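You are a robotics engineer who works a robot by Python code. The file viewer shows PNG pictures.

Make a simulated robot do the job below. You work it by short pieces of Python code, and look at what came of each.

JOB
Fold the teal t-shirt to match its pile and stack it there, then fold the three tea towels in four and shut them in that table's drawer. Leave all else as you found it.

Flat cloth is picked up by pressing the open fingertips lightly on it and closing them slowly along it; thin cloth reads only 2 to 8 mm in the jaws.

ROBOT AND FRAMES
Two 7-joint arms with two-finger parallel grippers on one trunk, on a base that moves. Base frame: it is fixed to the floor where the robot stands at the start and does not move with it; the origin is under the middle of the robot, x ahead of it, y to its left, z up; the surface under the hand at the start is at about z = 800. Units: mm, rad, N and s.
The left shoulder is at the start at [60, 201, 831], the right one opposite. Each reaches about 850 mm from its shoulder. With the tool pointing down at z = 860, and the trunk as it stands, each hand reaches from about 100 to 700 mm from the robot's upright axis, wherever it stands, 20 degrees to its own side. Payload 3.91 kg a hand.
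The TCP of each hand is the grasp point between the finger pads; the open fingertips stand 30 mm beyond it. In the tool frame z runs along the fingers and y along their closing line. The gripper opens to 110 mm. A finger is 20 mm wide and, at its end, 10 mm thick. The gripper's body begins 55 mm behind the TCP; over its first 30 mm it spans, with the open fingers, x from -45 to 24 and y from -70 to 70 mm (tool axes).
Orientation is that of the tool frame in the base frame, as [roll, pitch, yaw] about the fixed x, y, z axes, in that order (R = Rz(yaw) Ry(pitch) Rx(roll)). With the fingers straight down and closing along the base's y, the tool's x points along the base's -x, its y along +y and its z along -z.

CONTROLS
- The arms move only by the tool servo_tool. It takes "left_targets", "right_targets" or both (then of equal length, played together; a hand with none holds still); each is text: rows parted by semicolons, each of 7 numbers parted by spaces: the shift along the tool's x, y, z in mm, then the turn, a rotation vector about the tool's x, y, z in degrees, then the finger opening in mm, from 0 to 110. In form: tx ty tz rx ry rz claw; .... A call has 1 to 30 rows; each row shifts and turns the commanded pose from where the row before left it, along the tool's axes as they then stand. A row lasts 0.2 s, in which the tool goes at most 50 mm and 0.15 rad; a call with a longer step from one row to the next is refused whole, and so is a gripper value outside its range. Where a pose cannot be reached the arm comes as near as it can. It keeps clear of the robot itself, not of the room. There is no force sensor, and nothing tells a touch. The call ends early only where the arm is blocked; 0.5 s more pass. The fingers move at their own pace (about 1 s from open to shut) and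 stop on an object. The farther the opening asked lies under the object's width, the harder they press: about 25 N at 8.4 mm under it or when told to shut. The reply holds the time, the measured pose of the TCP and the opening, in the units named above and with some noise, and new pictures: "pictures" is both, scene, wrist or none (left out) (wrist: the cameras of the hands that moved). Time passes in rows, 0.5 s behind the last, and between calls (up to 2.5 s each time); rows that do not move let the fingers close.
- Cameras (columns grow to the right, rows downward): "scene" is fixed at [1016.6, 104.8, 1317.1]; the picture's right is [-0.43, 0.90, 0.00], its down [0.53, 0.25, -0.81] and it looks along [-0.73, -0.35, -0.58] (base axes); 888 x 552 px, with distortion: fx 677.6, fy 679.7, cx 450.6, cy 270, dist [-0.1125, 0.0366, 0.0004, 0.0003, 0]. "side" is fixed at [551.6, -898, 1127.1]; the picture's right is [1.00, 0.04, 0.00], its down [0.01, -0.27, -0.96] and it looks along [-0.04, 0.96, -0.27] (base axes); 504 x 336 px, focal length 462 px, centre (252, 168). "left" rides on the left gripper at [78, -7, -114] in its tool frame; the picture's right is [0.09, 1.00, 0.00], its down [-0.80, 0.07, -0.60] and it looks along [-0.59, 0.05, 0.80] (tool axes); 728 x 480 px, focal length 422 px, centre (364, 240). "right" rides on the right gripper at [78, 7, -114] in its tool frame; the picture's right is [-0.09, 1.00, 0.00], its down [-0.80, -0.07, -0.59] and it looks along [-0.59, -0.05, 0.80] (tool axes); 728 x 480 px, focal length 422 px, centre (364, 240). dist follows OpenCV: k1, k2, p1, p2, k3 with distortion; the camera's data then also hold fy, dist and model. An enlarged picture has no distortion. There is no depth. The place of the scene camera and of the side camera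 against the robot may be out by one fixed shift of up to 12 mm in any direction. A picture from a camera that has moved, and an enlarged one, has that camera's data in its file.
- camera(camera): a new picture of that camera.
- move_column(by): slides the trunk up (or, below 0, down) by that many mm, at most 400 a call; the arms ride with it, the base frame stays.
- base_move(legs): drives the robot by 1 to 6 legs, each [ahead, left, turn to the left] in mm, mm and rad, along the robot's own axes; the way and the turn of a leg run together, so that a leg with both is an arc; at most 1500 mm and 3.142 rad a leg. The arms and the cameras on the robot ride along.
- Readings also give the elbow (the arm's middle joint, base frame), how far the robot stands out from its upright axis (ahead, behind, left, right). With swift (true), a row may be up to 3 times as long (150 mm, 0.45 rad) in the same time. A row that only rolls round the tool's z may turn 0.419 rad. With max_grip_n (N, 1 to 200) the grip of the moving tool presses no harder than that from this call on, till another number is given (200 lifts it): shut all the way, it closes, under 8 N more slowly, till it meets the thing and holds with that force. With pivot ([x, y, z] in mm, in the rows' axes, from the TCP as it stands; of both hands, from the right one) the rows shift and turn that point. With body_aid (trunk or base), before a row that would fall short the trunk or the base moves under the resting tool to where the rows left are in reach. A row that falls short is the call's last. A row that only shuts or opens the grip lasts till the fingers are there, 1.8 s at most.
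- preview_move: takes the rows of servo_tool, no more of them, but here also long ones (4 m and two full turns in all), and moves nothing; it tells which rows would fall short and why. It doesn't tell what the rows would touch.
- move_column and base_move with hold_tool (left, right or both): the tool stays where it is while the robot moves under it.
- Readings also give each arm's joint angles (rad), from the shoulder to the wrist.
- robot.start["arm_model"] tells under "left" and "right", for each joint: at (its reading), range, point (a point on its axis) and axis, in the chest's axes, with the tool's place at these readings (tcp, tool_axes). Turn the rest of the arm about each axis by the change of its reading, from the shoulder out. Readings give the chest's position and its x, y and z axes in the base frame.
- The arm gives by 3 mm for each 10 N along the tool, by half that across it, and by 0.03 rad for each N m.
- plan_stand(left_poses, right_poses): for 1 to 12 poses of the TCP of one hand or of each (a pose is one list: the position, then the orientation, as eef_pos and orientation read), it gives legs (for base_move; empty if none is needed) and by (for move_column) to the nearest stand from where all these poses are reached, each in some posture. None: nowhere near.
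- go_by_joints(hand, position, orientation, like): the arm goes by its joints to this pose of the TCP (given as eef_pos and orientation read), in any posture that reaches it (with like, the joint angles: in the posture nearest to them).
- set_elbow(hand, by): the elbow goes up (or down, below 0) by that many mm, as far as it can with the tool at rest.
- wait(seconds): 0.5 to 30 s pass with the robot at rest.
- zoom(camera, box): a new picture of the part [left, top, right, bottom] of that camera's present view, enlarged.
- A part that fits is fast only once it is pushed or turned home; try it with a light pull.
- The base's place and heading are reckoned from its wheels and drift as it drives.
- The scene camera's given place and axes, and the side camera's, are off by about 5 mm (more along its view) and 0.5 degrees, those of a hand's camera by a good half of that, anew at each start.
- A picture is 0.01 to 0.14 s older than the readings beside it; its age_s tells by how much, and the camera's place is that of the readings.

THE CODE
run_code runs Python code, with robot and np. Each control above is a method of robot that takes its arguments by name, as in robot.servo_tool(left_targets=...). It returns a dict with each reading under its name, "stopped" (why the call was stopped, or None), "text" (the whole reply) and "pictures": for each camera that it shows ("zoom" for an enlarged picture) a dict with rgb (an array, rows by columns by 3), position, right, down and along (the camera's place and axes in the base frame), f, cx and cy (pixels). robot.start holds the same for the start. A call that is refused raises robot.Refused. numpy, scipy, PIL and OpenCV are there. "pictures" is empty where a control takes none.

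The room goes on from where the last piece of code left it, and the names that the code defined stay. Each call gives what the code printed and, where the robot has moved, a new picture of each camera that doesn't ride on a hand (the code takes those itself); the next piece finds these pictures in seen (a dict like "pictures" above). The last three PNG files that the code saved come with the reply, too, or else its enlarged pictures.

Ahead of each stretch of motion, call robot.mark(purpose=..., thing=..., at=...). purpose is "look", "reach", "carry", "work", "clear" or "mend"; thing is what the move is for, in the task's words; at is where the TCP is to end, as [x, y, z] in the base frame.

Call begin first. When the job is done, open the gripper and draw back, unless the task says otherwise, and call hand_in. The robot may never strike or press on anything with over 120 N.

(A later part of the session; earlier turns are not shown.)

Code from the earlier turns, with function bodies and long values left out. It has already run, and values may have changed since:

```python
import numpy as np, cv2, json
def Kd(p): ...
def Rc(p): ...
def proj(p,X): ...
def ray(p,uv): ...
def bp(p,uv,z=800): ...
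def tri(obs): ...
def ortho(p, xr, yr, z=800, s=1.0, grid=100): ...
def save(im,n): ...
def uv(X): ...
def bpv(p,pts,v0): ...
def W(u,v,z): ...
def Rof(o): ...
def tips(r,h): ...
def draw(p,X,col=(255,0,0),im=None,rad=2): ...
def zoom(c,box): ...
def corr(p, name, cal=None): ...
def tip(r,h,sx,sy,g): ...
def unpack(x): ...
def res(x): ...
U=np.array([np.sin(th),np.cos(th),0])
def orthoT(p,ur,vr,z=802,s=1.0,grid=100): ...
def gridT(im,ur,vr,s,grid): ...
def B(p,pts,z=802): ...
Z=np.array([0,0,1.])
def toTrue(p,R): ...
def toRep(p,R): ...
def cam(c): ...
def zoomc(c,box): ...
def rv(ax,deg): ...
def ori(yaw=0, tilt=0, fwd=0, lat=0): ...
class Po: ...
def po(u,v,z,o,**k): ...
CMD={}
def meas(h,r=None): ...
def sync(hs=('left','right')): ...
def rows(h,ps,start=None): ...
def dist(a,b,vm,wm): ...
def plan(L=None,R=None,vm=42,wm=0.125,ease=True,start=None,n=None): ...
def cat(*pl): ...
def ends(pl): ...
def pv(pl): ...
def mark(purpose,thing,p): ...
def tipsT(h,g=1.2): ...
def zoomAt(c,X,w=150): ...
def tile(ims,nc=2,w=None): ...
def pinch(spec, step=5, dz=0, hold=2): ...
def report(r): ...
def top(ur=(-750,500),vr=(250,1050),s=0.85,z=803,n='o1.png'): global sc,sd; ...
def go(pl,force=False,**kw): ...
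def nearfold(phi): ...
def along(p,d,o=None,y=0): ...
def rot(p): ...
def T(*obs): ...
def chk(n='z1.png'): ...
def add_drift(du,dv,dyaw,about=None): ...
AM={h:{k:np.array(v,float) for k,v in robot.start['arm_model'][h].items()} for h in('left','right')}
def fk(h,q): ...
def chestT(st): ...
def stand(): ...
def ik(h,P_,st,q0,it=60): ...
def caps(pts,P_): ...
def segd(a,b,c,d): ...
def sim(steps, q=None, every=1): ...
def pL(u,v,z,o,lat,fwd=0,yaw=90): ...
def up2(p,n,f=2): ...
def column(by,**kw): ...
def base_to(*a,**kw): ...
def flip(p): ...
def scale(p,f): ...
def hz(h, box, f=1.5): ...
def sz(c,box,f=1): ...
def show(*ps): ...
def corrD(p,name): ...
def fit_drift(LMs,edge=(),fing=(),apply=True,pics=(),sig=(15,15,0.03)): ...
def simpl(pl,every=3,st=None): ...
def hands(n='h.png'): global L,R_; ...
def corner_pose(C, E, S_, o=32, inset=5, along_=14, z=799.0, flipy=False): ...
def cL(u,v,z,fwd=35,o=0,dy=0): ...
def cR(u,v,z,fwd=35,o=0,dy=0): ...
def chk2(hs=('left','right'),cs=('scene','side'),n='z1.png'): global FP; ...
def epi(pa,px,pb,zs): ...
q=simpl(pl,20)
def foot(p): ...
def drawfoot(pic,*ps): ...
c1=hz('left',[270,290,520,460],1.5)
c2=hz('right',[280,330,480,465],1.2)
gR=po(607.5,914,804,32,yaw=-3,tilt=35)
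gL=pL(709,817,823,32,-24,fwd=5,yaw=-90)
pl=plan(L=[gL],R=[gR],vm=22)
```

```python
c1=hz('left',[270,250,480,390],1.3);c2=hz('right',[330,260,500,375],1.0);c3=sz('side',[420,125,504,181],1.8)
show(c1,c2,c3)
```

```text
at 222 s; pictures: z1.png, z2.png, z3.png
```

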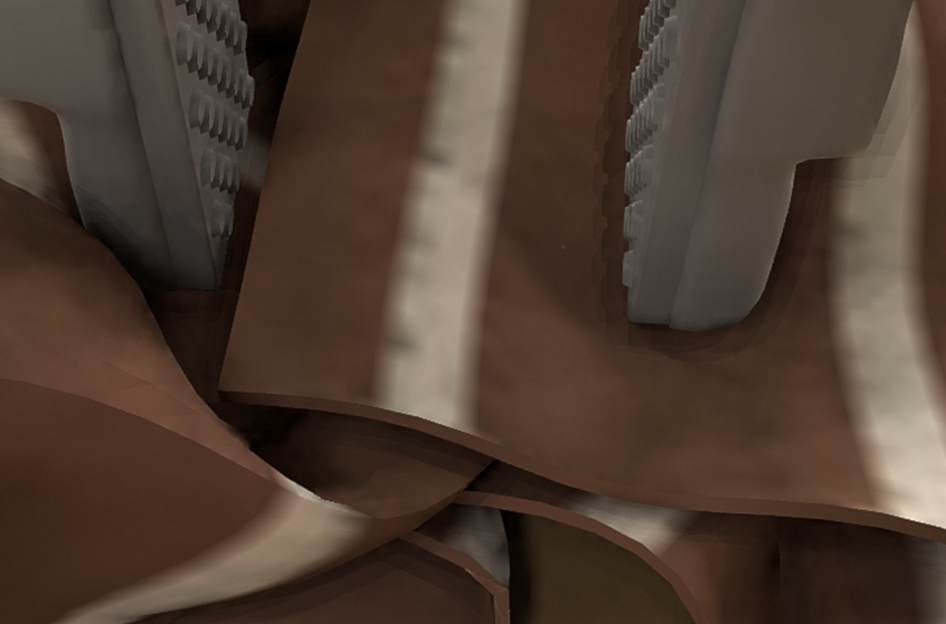

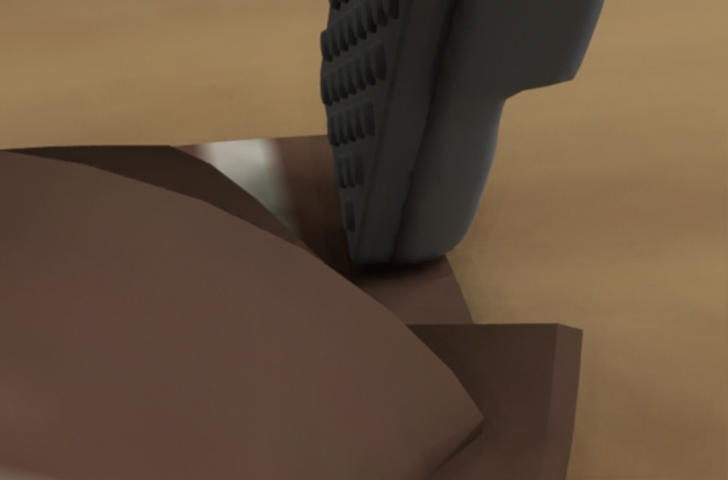

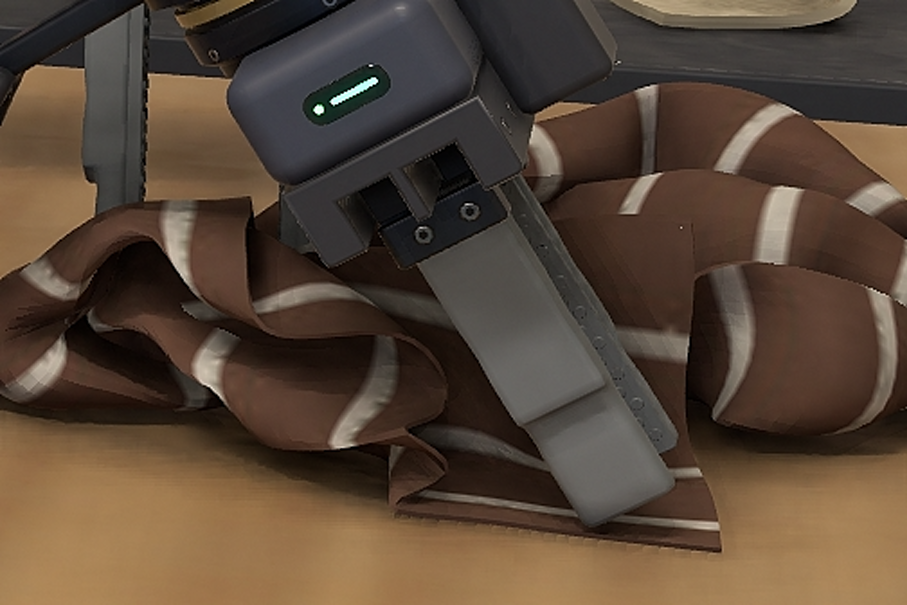

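```python
go(pinch({'left':-1,'right':1},step=4.5,hold=2))
hands()
```

```text
t 225.0 stopped None | chest [646.6 111.6 928.6] hd -2.4
  left tip(u,v,z)=[708.7 804.6 821.6] dir=[-0.407  0.078 -0.91 ] y=[0.001 0.996 0.085] o=3.7 err [-0.3  1.  -0.2] elb [ 838.7  513.1 1072.1] q [-0.14  1.15 -0.09  0.58  0.14  1.33 -1.52]
  right tip(u,v,z)=[620.9 915.6 808.2] dir=[-0.03   0.577 -0.816] y=[0.999 0.052 0.   ] o=0.0 err [-0.1  0.9  4.2] elb [ 506.5  513.8 1014.5] q [-0.3   1.4   0.12  0.34 -0.74  0.97  0.52]
at 225 s; pictures: scene, side, h.png
```

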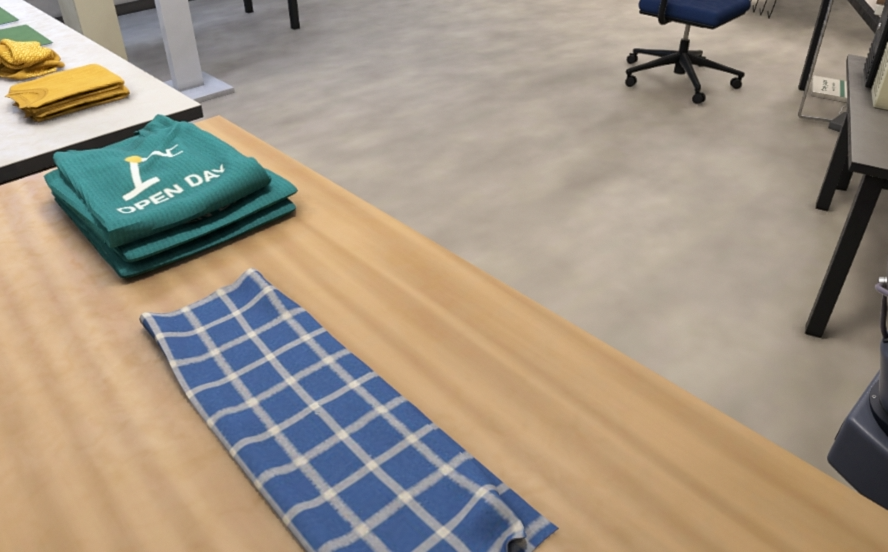

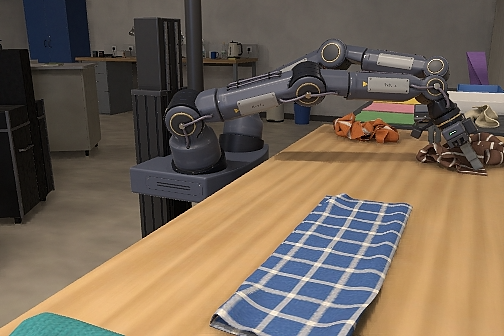

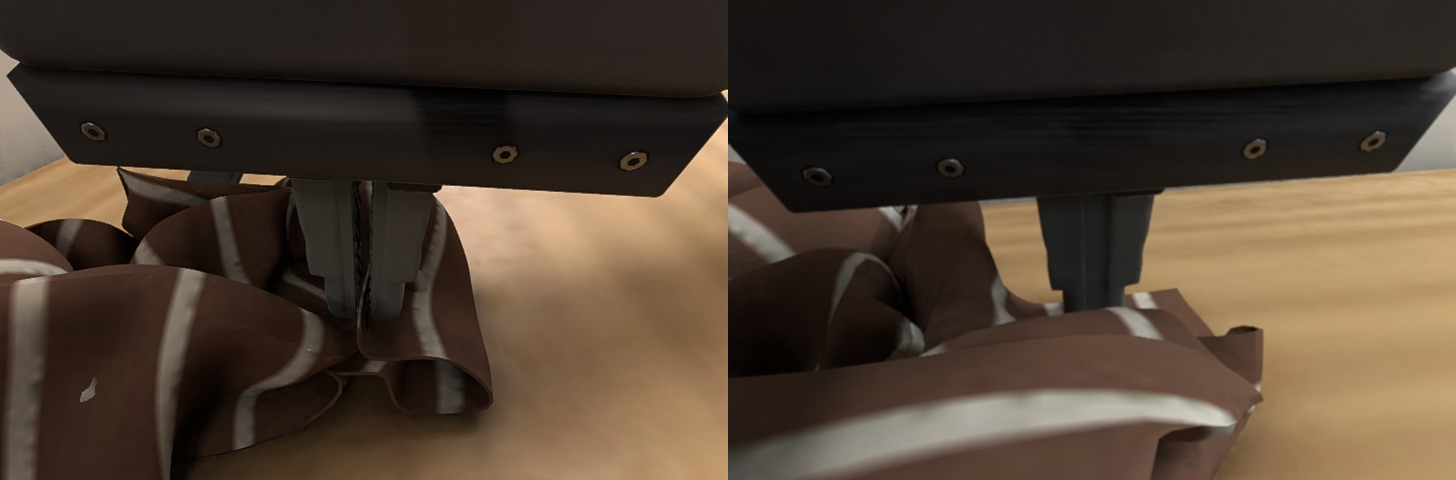

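```python
c1=hz('left',[270,230,480,390],1.3);c2=hz('right',[290,250,540,415],1.2);c3=sz('side',[420,125,504,181],1.8)
show(c1,c2,c3)
```

```text
at 225 s; pictures: z1.png, z2.png, z3.png
```

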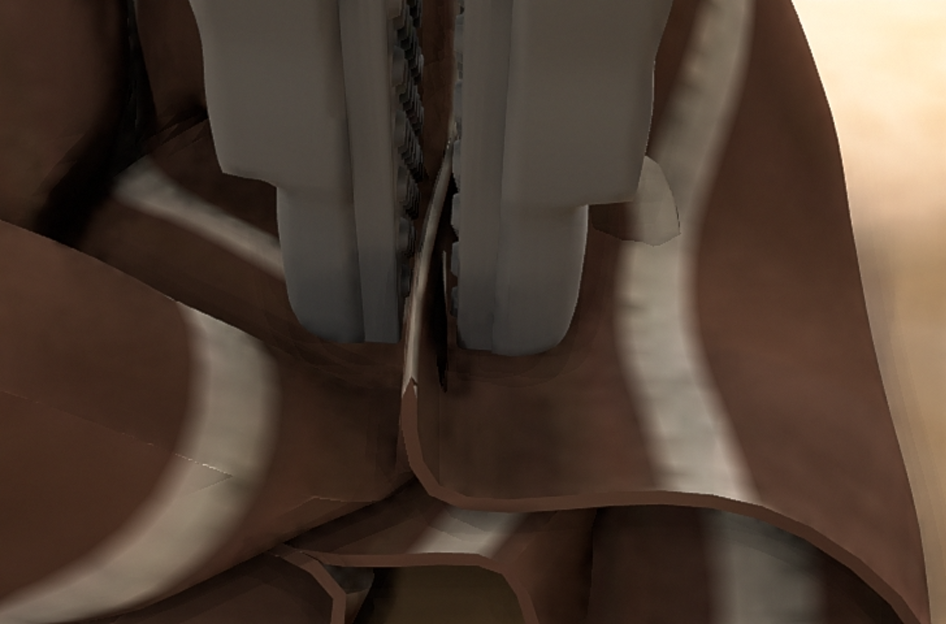

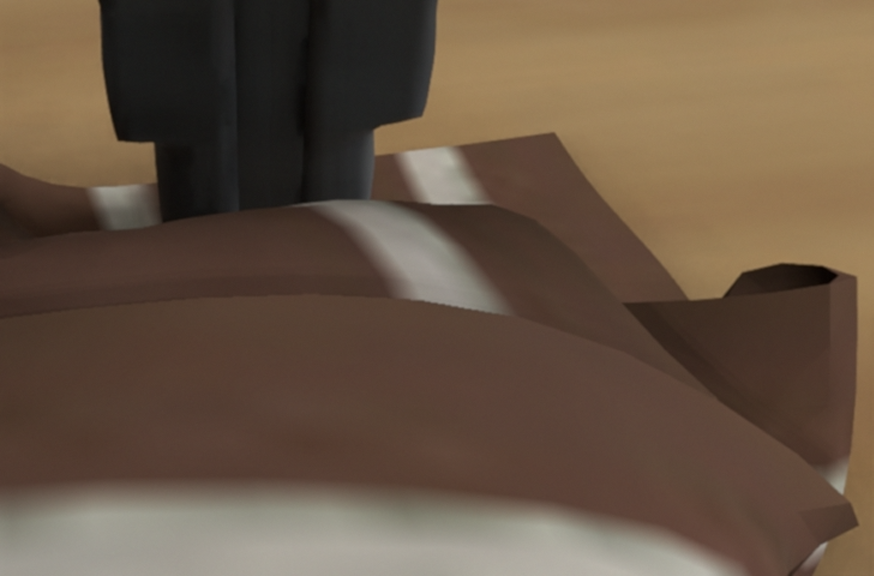

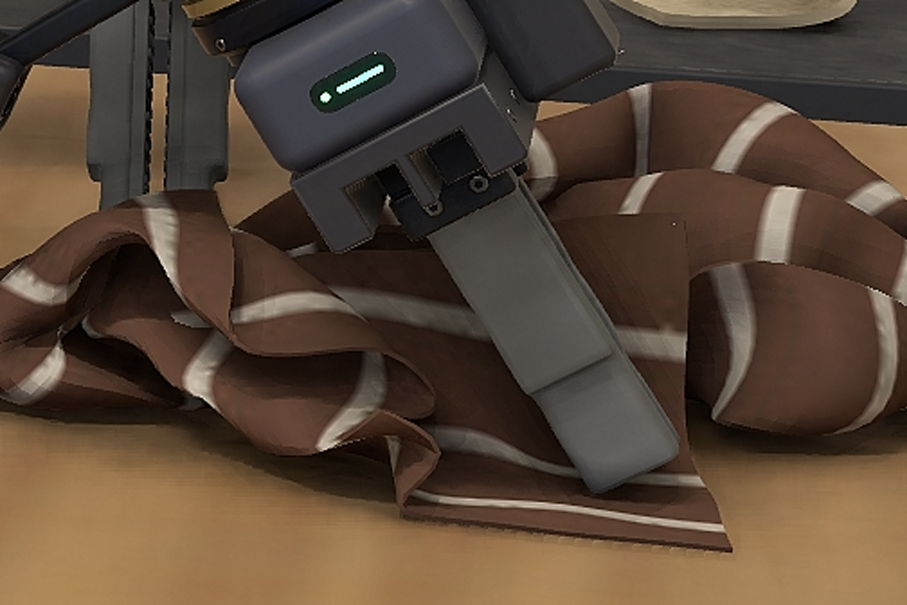

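```python
l0=CMD['left'];r0=CMD['right']
pl=plan(L=[along(l0,-40),pL(760,770,960,0,-20,fwd=12,yaw=-90)],R=[Po(r0.tip+Z*35-U*20,r0.R,12),po(545,840,900,40,yaw=5,tilt=25)])
simpl(pl,20)
mark('work','brown tea towel',pl['left'][-1])
go(pl)
hands();show(sz('side',[380,80,504,180],1.8))
```

```text
0  l e0 q[-0.1  1.1 -0.1  0.5  0.1  1.4 -1.5] elb[ 855  475 1077] | r e0 q[-0.3  1.4  0.1  0.3 -0.7  1.   0.5] elb[ 508  487 1024] | gap 38
4  l e0 q[-0.2  0.8 -0.1  0.7  0.1  1.4 -1.5] elb[ 877  414 1162] | r e0 q[-0.2  1.   0.2  0.7 -0.6  1.1  0.3] elb[ 428  448 1119] | gap 141
t 226.5 stopped None | chest [644.9 111.4 928.3] hd -2.4
  left tip(u,v,z)=[760.1 769.9 960.7] dir=[-0.34   0.195 -0.92 ] y=[-0.001  0.978  0.207] o=3.8 err [ 0.1 -0.1  0.7] elb [ 864.3  447.5 1162.2] q [-0.23  0.82 -0.17  0.76  0.1   1.38 -1.52]
  right tip(u,v,z)=[546.  839.9 900.3] dir=[ 0.037  0.424 -0.905] y=[ 0.996 -0.087 -0.001] o=39.7 err [ 1.  -0.1  0.3] elb [ 413.9  467.7 1121.9] q [-0.17  0.99  0.27  0.75 -0.68  1.13  0.32]
at 227 s; pictures: scene, side, h.png, z1.png
```

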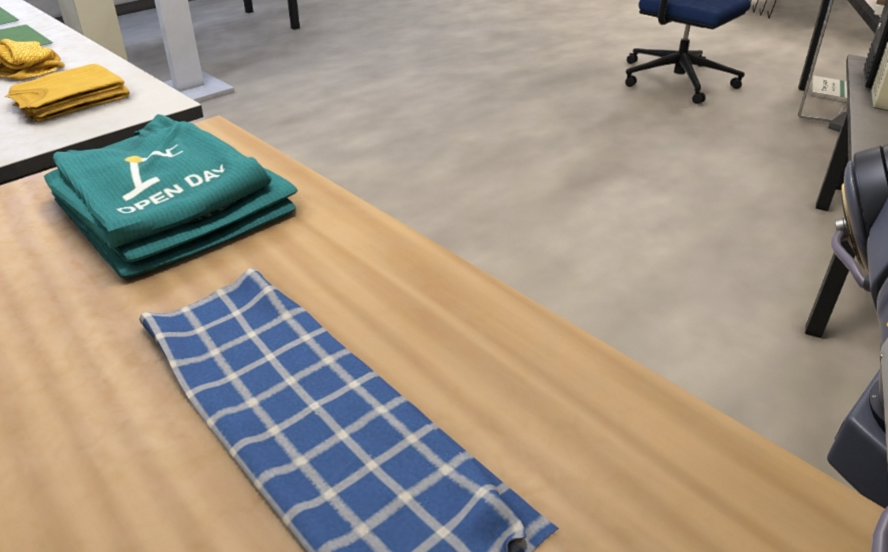

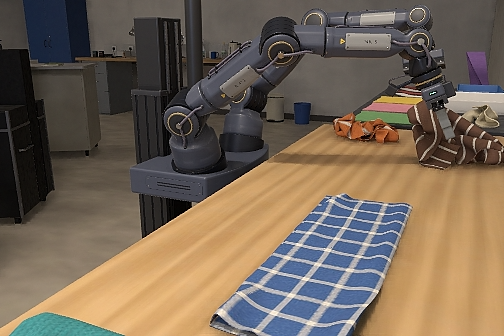

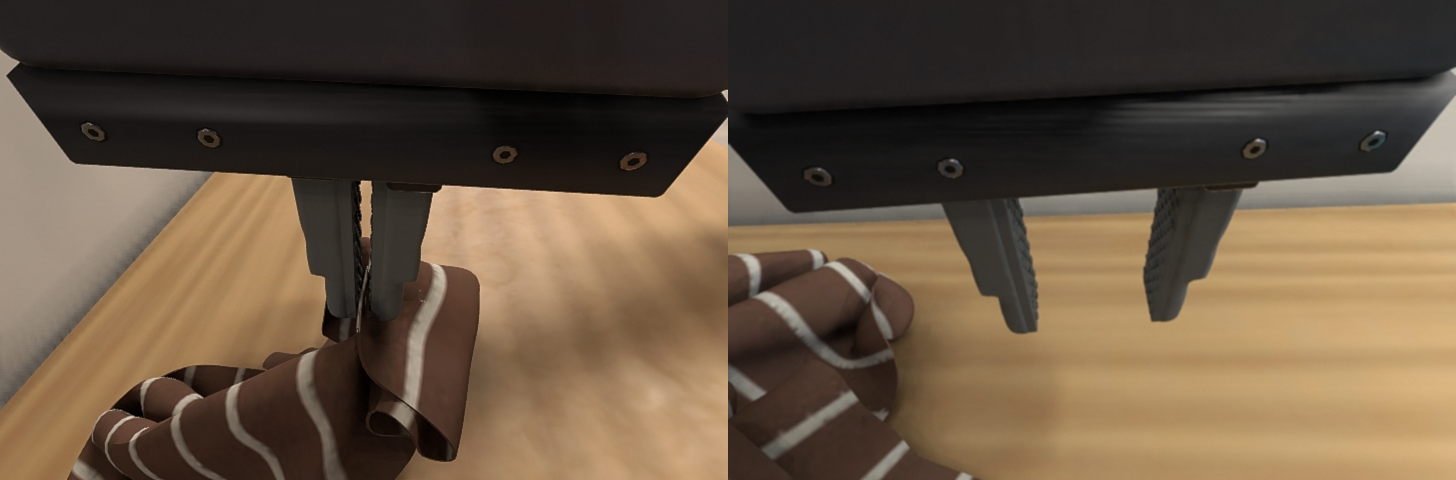

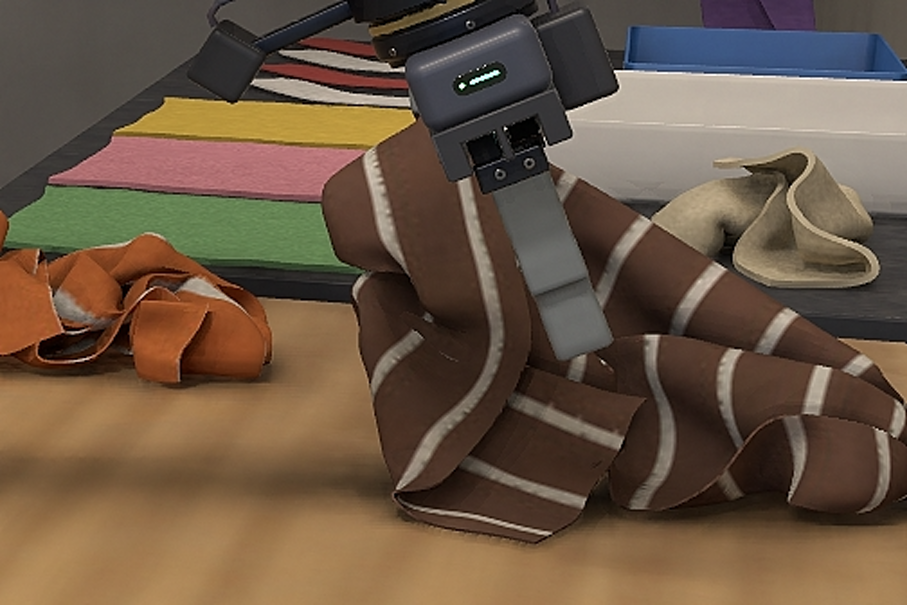

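```python
c1=hz('left',[300,225,460,375],1.5);c2=hz('left',[230,280,530,480],1.5);c3=sz('side',[410,120,480,175],2)
show(c1,c2,c3)
```

```text
at 227 s; pictures: z1.png, z2.png, z3.png
```

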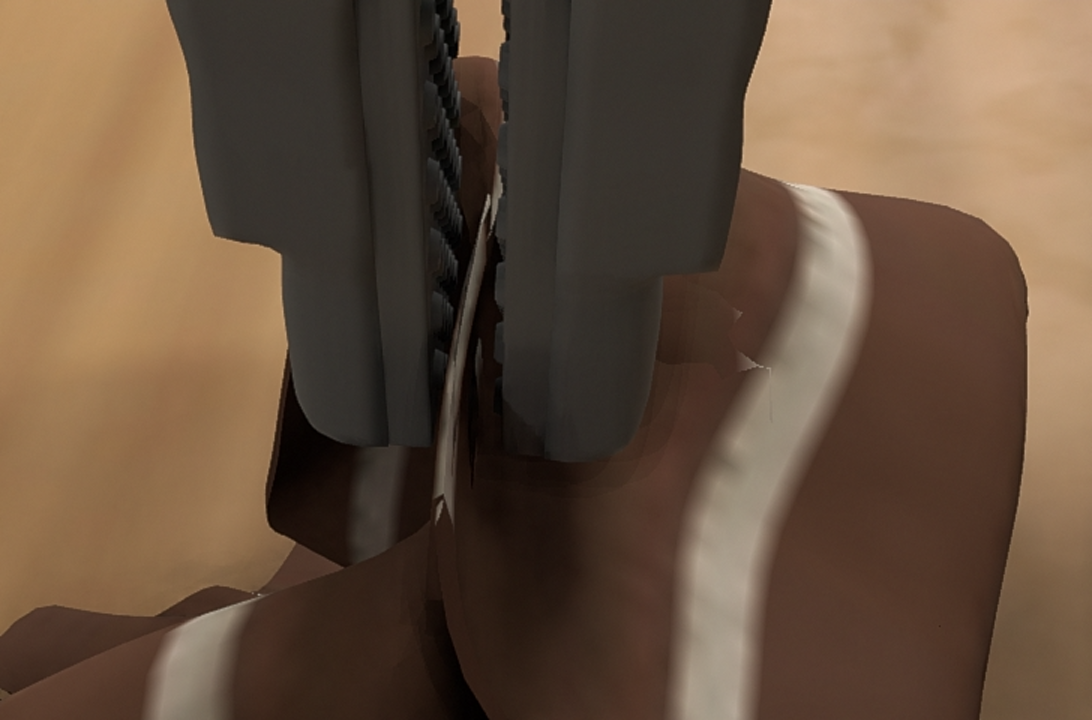

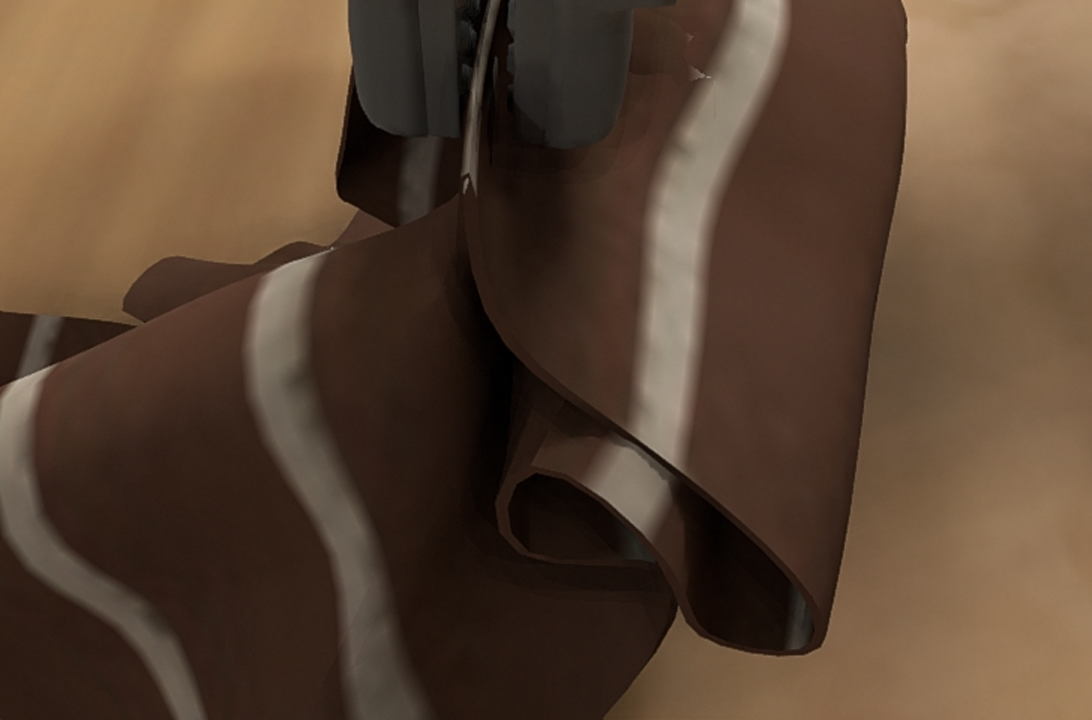

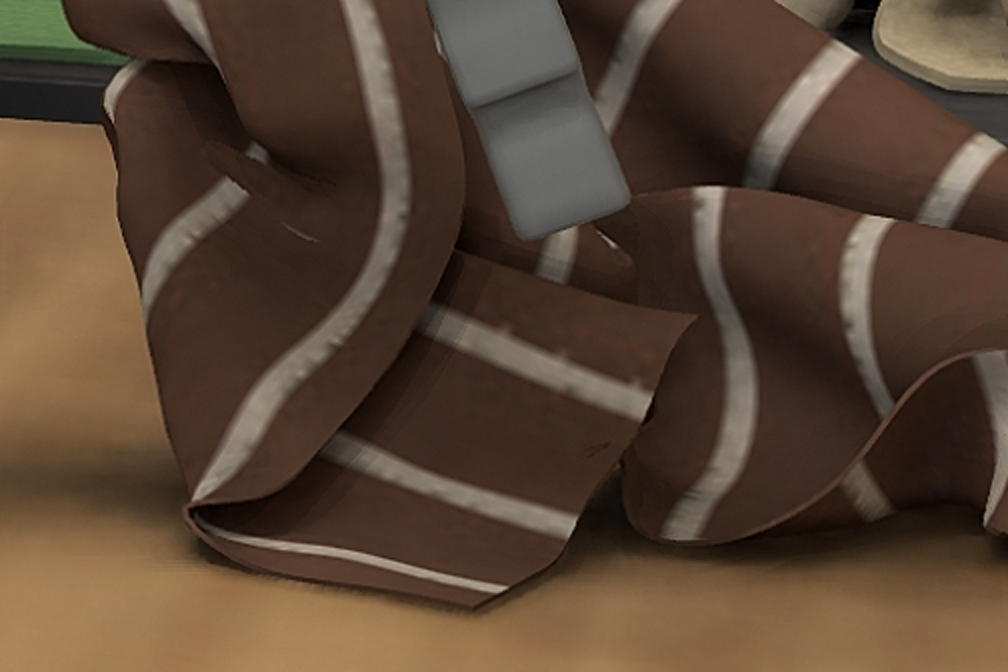

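```python
print(AM['right']['range'].T,AM['left']['range'].T)
for yaw in(-90,90):
    pl=plan(L=[pL(740,720,1060,0,-15,fwd=20,yaw=-90),pL(720,660,1130,0,-10,fwd=25,yaw=-90)],R=[pL(520,760,930,44,25,fwd=20,yaw=yaw/2),pL(500,680,940,44,65,fwd=0,yaw=yaw)])
    print(yaw,len(pl['left']));simpl(pl,6);print(pv(pl)['text'])
```

```text
[[-2.25147 -1.46608 -2.56563  0.03491 -2.86234 -2.00713 -3.00197]
 [ 2.25147  2.05949  2.56563  2.6529   2.86234  2.00713  3.00197]] [[-2.25147 -1.46608 -2.56563  0.03491 -2.86234 -2.00713 -3.00197]
 [ 2.25147  2.05949  2.56563  2.6529   2.86234  2.00713  3.00197]]
-90 20
0  l e0 q[-0.2  0.8 -0.2  0.8  0.1  1.4 -1.5] elb[ 872  408 1167] | r e0 q[-0.2  1.   0.3  0.7 -0.7  1.1  0.3] elb[ 418  446 1120] | gap 144
6  l e0 q[-0.4  0.6 -0.2  0.9  0.   1.4 -1.4] elb[ 867  355 1211] | r e0 q[ 0.   0.8  0.4  1.  -0.3  1.1  0.8] elb[ 350  404 1152] | gap 189
12  l e0 q[-0.5  0.5 -0.2  0.9 -0.1  1.4 -1.3] elb[ 865  317 1232] | r e0 q[0.2 0.8 0.4 1.  0.  1.3 1.1] elb[ 306  392 1142] | gap 223
18  l e0 q[-0.7  0.4 -0.3  1.  -0.2  1.4 -1.2] elb[ 867  286 1245] | r e0 q[0.5 0.8 0.5 1.1 0.4 1.4 1.4] elb[ 261  380 1119] | gap 250
19  l e0 q[-0.7  0.4 -0.3  1.  -0.2  1.4 -1.2] elb[ 867  284 1246] | r e0 q[0.5 0.8 0.5 1.2 0.4 1.4 1.4] elb[ 258  379 1117] | gap 251
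preview(20): every row is in reach
every row is in reach
90 15
0  l e0 q[-0.2  0.8 -0.2  0.8  0.1  1.4 -1.5] elb[ 872  407 1169] | r e0 q[-0.1  1.   0.3  0.8 -0.7  1.1  0.2] elb[ 411  443 1124] | gap 143
6  l e0 q[-0.4  0.6 -0.2  0.9 -0.   1.4 -1.4] elb[ 867  342 1219] | r e0 q[ 0.2  0.8  0.7  1.1 -0.5  1.1 -0.6] elb[ 307  396 1138] | gap 191
12  l e0 q[-0.6  0.5 -0.3  1.  -0.2  1.4 -1.3] elb[ 866  294 1242] | r e0 q[ 0.7  0.9  1.1  1.2 -0.1  1.2 -1.3] elb[ 211  374 1063] | gap 245
14  l e0 q[-0.7  0.4 -0.3  1.  -0.2  1.4 -1.2] elb[ 867  284 1246] | r e0 q[ 0.7  1.   1.1  1.2 -0.1  1.3 -1.4] elb[ 202  379 1038] | gap 251
preview(15): every row is in reach
every row is in reach
at 227 s; pictures: scene, side
```

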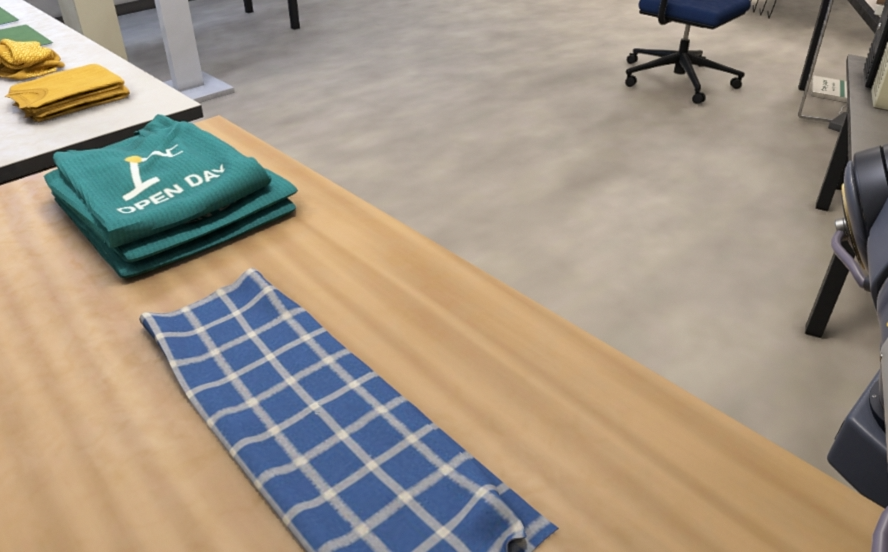

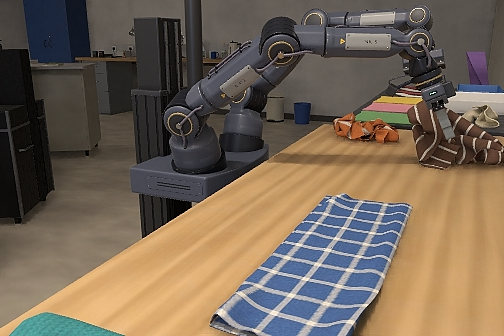

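```python
pl=plan(L=[pL(740,720,1080,0,-15,fwd=22,yaw=-90),pL(720,660,1200,0,-10,fwd=35,yaw=-90)],R=[pL(510,750,935,44,25,fwd=20,yaw=-45),pL(490,650,950,44,65,fwd=0,yaw=-90)])
simpl(pl,30)
mark('mend','brown tea towel',pl['right'][-1])
go(pl)
hands();s1=sz('side',[320,10,504,190],2);show(s1)
```

```text
0  l e0 q[-0.2  0.8 -0.2  0.8  0.1  1.4 -1.5] elb[ 872  408 1168] | r e0 q[-0.2  1.   0.3  0.7 -0.7  1.1  0.3] elb[ 417  446 1120] | gap 145
19  l e0 q[-0.7  0.4 -0.3  0.9 -0.3  1.4 -1.2] elb[ 868  269 1251] | r e0 q[0.5 0.7 0.5 1.3 0.5 1.4 1.3] elb[ 253  352 1139] | gap 293
t 231.9 stopped None | chest [645.2 110.7 928.1] hd -2.4
  left tip(u,v,z)=[ 720.2  658.6 1201. ] dir=[-0.172  0.566 -0.806] y=[0.001 0.819 0.574] o=3.0 err [ 0.2 -1.4  1. ] elb [ 871.8  308.1 1253.4] q [-0.73  0.39 -0.24  0.88 -0.31  1.41 -1.23]
  right tip(u,v,z)=[490.6 649.4 949.9] dir=[ 0.907  0.002 -0.42 ] y=[-0.     1.     0.004] o=44.1 err [ 0.6 -0.6 -0.1] elb [ 252.   365.  1141.9] q [0.52 0.67 0.48 1.28 0.5  1.38 1.32]
at 233 s; pictures: scene, side, h.png, z1.png
```

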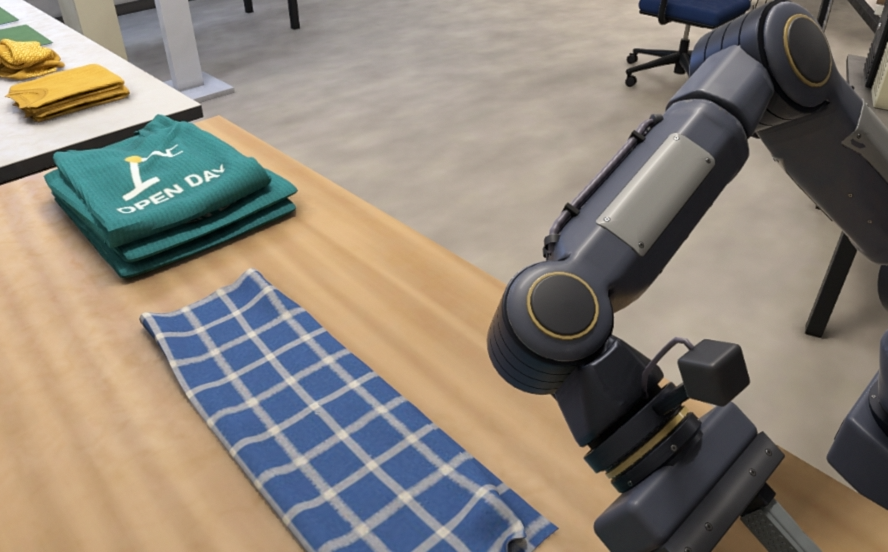

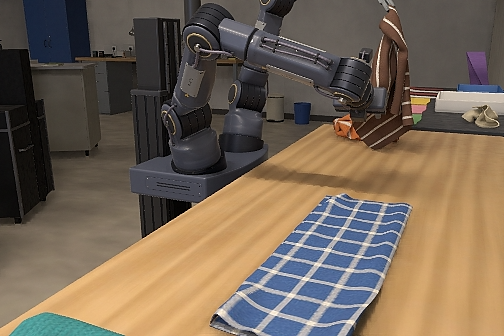

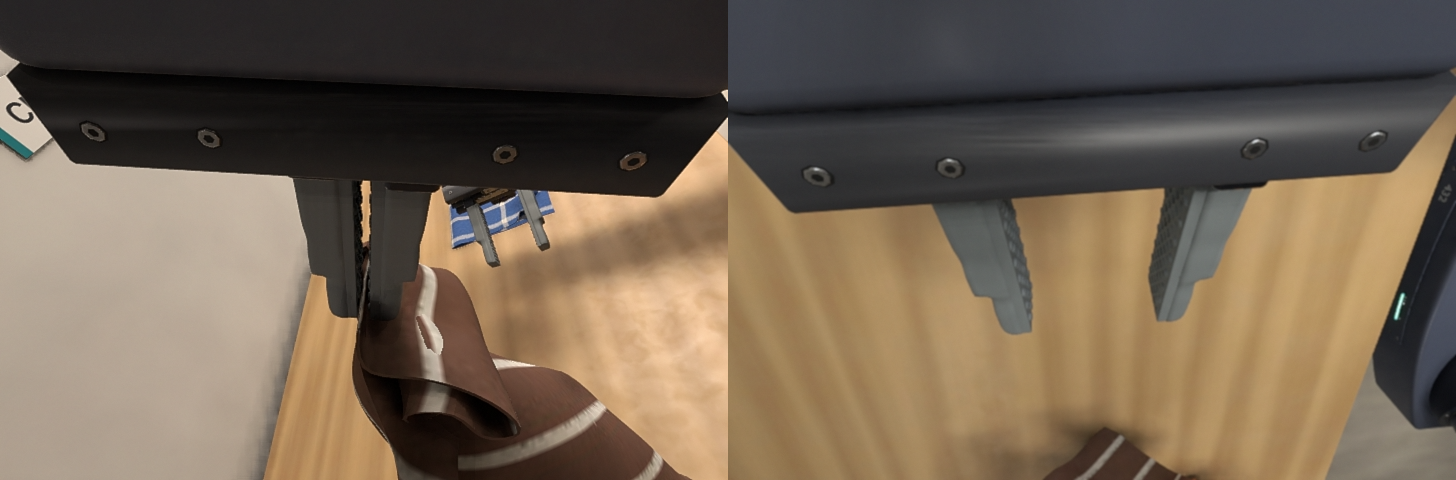

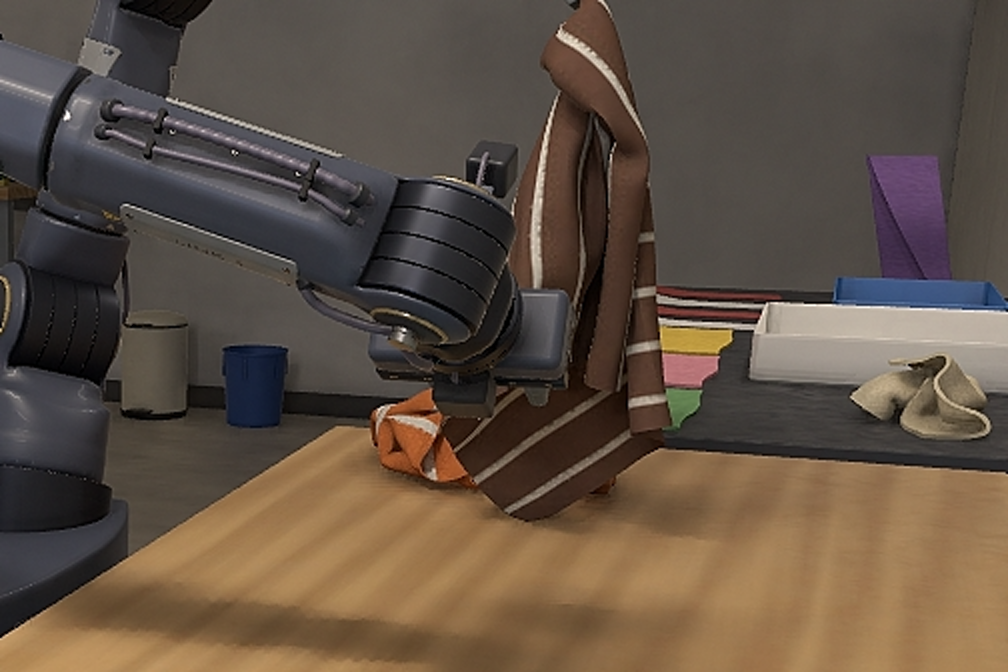

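```python
s1=sz('side',[360,80,440,160],2.4);s2=sz('side',[360,5,440,85],2.4);r1=hz('right',[280,400,520,480],1.2)
show(s2,s1,r1);print(s1['rgb'].shape)
```

```text
(806, 1210, 3)
at 233 s; pictures: z1.png, z2.png, z3.png
```

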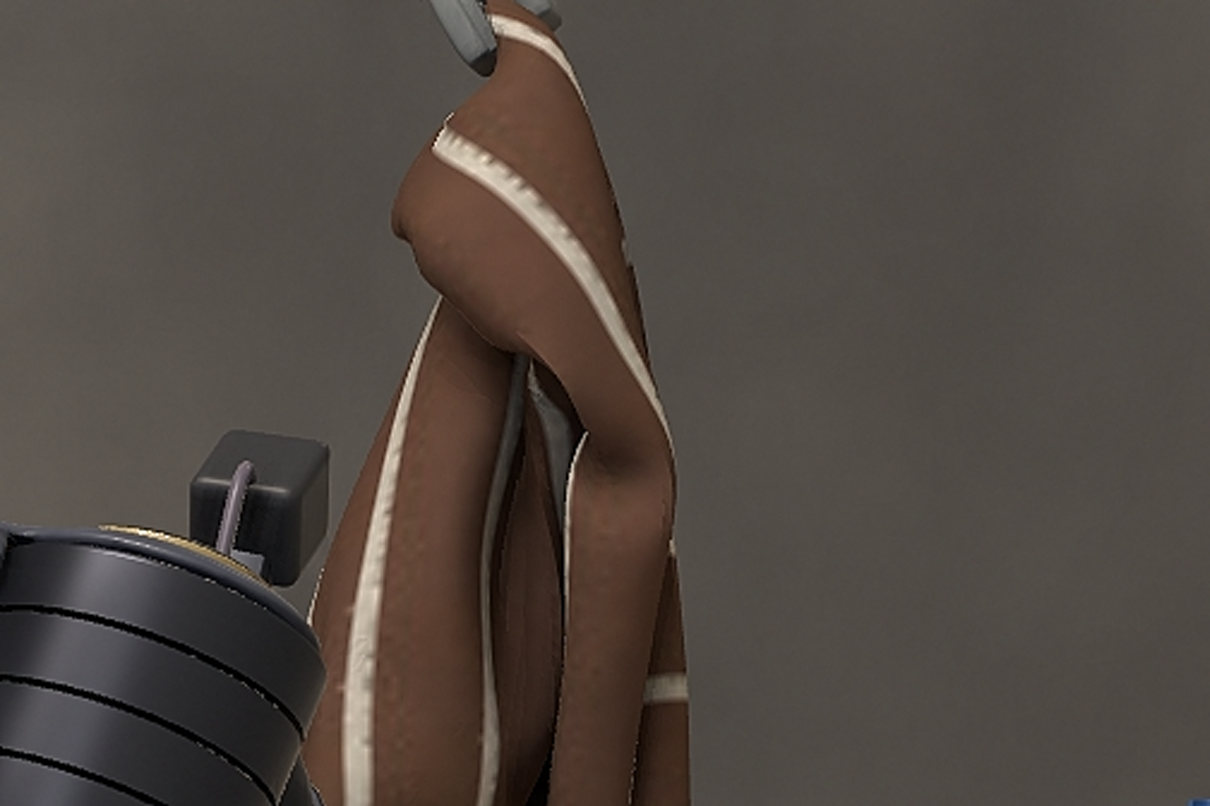

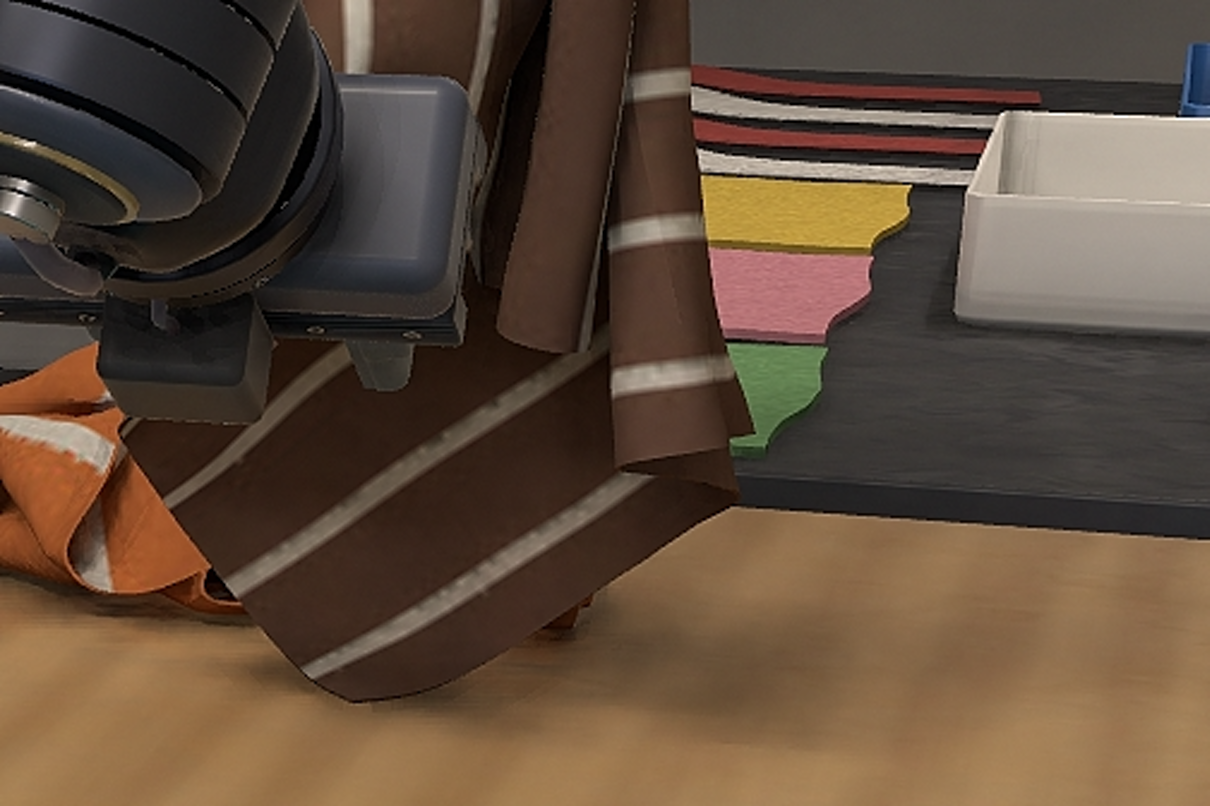

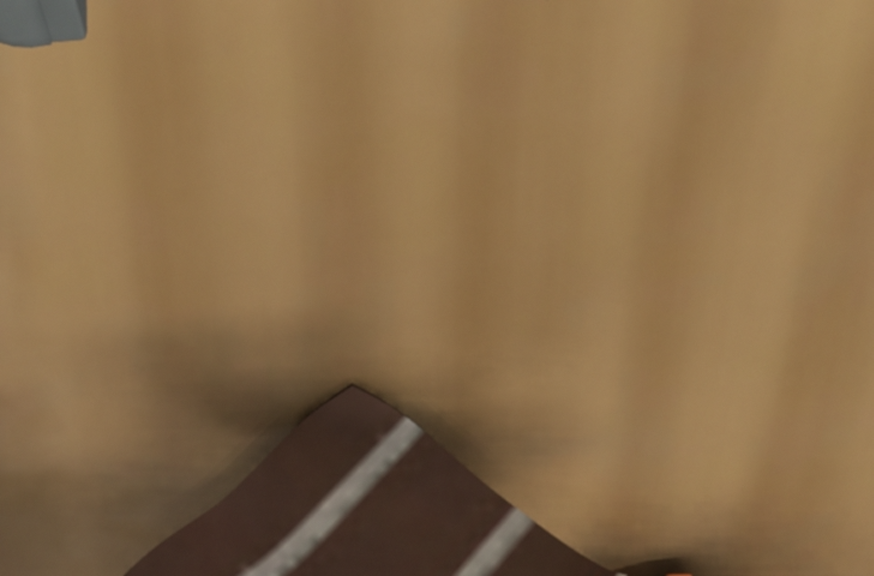

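```python
print(T((s1,(355,702)),(r1,(352,385))))
for uu in (700,740,780):
    d=ray(s1,[(752,435)])[0];o=s1['position'];t=(uu-o@U)/(d@U);print('D',uv(o+d*t))
l0=CMD['left']
for ang,lean,pos in [(-80,0,(700,560,1230)),(-80,20,(690,560,1230)),(-90,25,(690,580,1230)),(-100,30,(690,560,1230))]:
    R1=rv(Z,ang)@rv(U,-lean)@l0.R
    p=Po(W(*pos),R1,0);pl=plan(L=[p]);print(ang,lean,len(pl['left']),np.round(uv(R1.T),2).tolist());simpl(pl,40);print(pv(pl)['text'])
```

```text
(array([749.4, 637.2, 802.2]), np.float64(0.7))
D [[700.  746.1 898.5]]
D [[740.  743.4 891.7]]
D [[780.  740.6 884.9]]
-80 0 13 [[0.1, 1.0, -0.1], [-0.8, 0.1, 0.6], [-0.6, -0.1, -0.8]]
0  l e0 q[-0.7  0.4 -0.2  0.9 -0.3  1.4 -1.3] elb[ 876  268 1250] | r e0 q[0.5 0.7 0.5 1.3 0.5 1.4 1.3] elb[ 255  352 1140] | gap 293
12  l e6 q[-0.2  0.5  0.5  0.5 -0.   2.  -2.3] elb[ 907  341 1213] | r e0 q[0.5 0.7 0.5 1.3 0.5 1.4 1.3] elb[ 255  352 1140] | gap 293
preview(13): left hand would fall short: row 13 (row 13: joint 6 at its end (1 is at the shoulder); short by 3.0 mm and 0.052 rad; the last pose is in reach with the trunk moved by 50.0 mm; with body_aid the robot looks for a place from which the rows are in reach)
left hand would fall short: row 13 (row 13: joint 6 at its end (1 is at the shoulder); short by 3.0 mm and 0.052 rad; the last pose is in reach with the trunk moved by 50.0 mm; with body_aid the robot looks for a place from which the rows are in reach)
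-80 20 13 [[0.0, 1.0, -0.1], [-0.6, 0.1, 0.8], [-0.8, -0.0, -0.6]]
0  l e0 q[-0.7  0.4 -0.2  0.9 -0.3  1.4 -1.3] elb[ 879  265 1251] | r e0 q[0.5 0.7 0.5 1.3 0.5 1.4 1.3] elb[ 255  352 1140] | gap 293
12  l e0 q[-0.2  0.4  0.1  0.9  0.6  1.7 -2.6] elb[ 929  286 1235] | r e0 q[0.5 0.7 0.5 1.3 0.5 1.4 1.3] elb[ 255  352 1140] | gap 293
preview(13): every row is in reach
every row is in reach
-90 25 15 [[-0.2, 1.0, -0.1], [-0.5, 0.0, 0.9], [-0.9, -0.2, -0.5]]
0  l e0 q[-0.7  0.4 -0.2  0.9 -0.3  1.4 -1.3] elb[ 878  266 1251] | r e0 q[0.5 0.7 0.5 1.3 0.5 1.4 1.3] elb[ 255  352 1140] | gap 293
14  l e0 q[-0.2  0.5  0.2  0.7  0.7  1.9 -2.7] elb[ 921  341 1210] | r e0 q[0.5 0.7 0.5 1.3 0.5 1.4 1.3] elb[ 255  352 1140] | gap 293
preview(15): every row is in reach
every row is in reach
-100 30 16 [[-0.3, 0.9, -0.1], [-0.4, -0.1, 0.9], [-0.8, -0.3, -0.4]]
0  l e0 q[-0.7  0.4 -0.2  0.9 -0.3  1.4 -1.3] elb[ 879  265 1251] | r e0 q[0.5 0.7 0.5 1.3 0.5 1.4 1.3] elb[ 255  352 1140] | gap 293
15  l e0 q[-0.1  0.6  0.2  0.7  0.8  2.  -2.8] elb[ 922  352 1203] | r e0 q[0.5 0.7 0.5 1.3 0.5 1.4 1.3] elb[ 255  352 1140] | gap 293
preview(16): every row is in reach
every row is in reach
at 233 s; pictures: scene, side
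```

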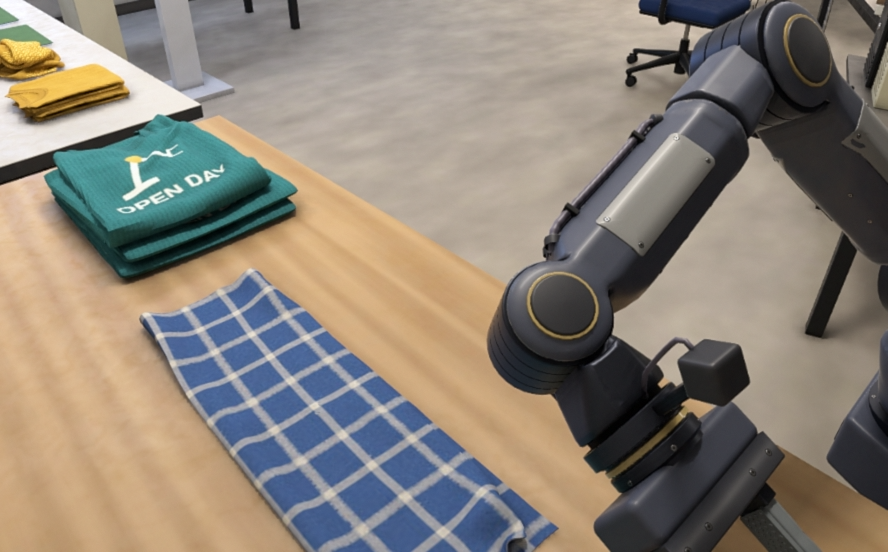

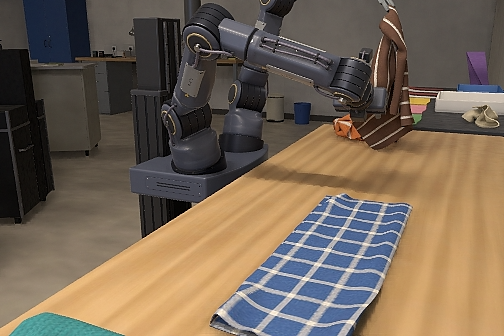

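```python
def pH(u,v,z,o,lat,hd=0,yaw=-90): return Po(W(u,v,z),rv(Z,hd)@pL(0,0,0,0,lat,yaw=yaw).R,o)
lp=Po(W(715,560,1225),rv(Z,-83)@rv(U,-18)@l0.R,0)
pl=plan(L=[lp],R=[pH(500,540,935,40,78,-20)],wm=0.1)
simpl(pl,30)
go(pl)
robot.wait(seconds=0.6)
hands();s1=sz('side',[310,70,430,150],2.2);show(s1)
```

```text
0  l e0 q[-0.7  0.4 -0.2  0.9 -0.3  1.4 -1.3] elb[ 877  266 1251] | r e0 q[0.5 0.7 0.5 1.3 0.5 1.4 1.3] elb[ 253  347 1143] | gap 293
15  l e0 q[-0.2  0.4  0.1  0.8  0.6  1.8 -2.6] elb[ 930  297 1230] | r e0 q[0.9 0.3 0.6 2.  1.  1.1 0.8] elb[ 249  235 1196] | gap 293
t 237.3 stopped None | chest [645.4 110.3 928.4] hd -2.4
  left tip(u,v,z)=[ 715.2  558.3 1225.6] dir=[-0.801 -0.076 -0.593] y=[-0.598  0.076  0.798] o=3.0 err [ 0.2 -1.7  0.6] elb [ 926.4  331.8 1233.2] q [-0.21  0.38  0.03  0.81  0.59  1.83 -2.65]
  right tip(u,v,z)=[501.2 539.1 936.6] dir=[ 0.92   0.331 -0.209] y=[-0.339  0.941 -0.002] o=40.1 err [ 1.2 -0.9  1.6] elb [ 255.8  251.6 1202.4] q [0.9  0.32 0.57 2.05 1.03 1.07 0.82]
at 239 s; pictures: scene, side, h.png, z1.png
```

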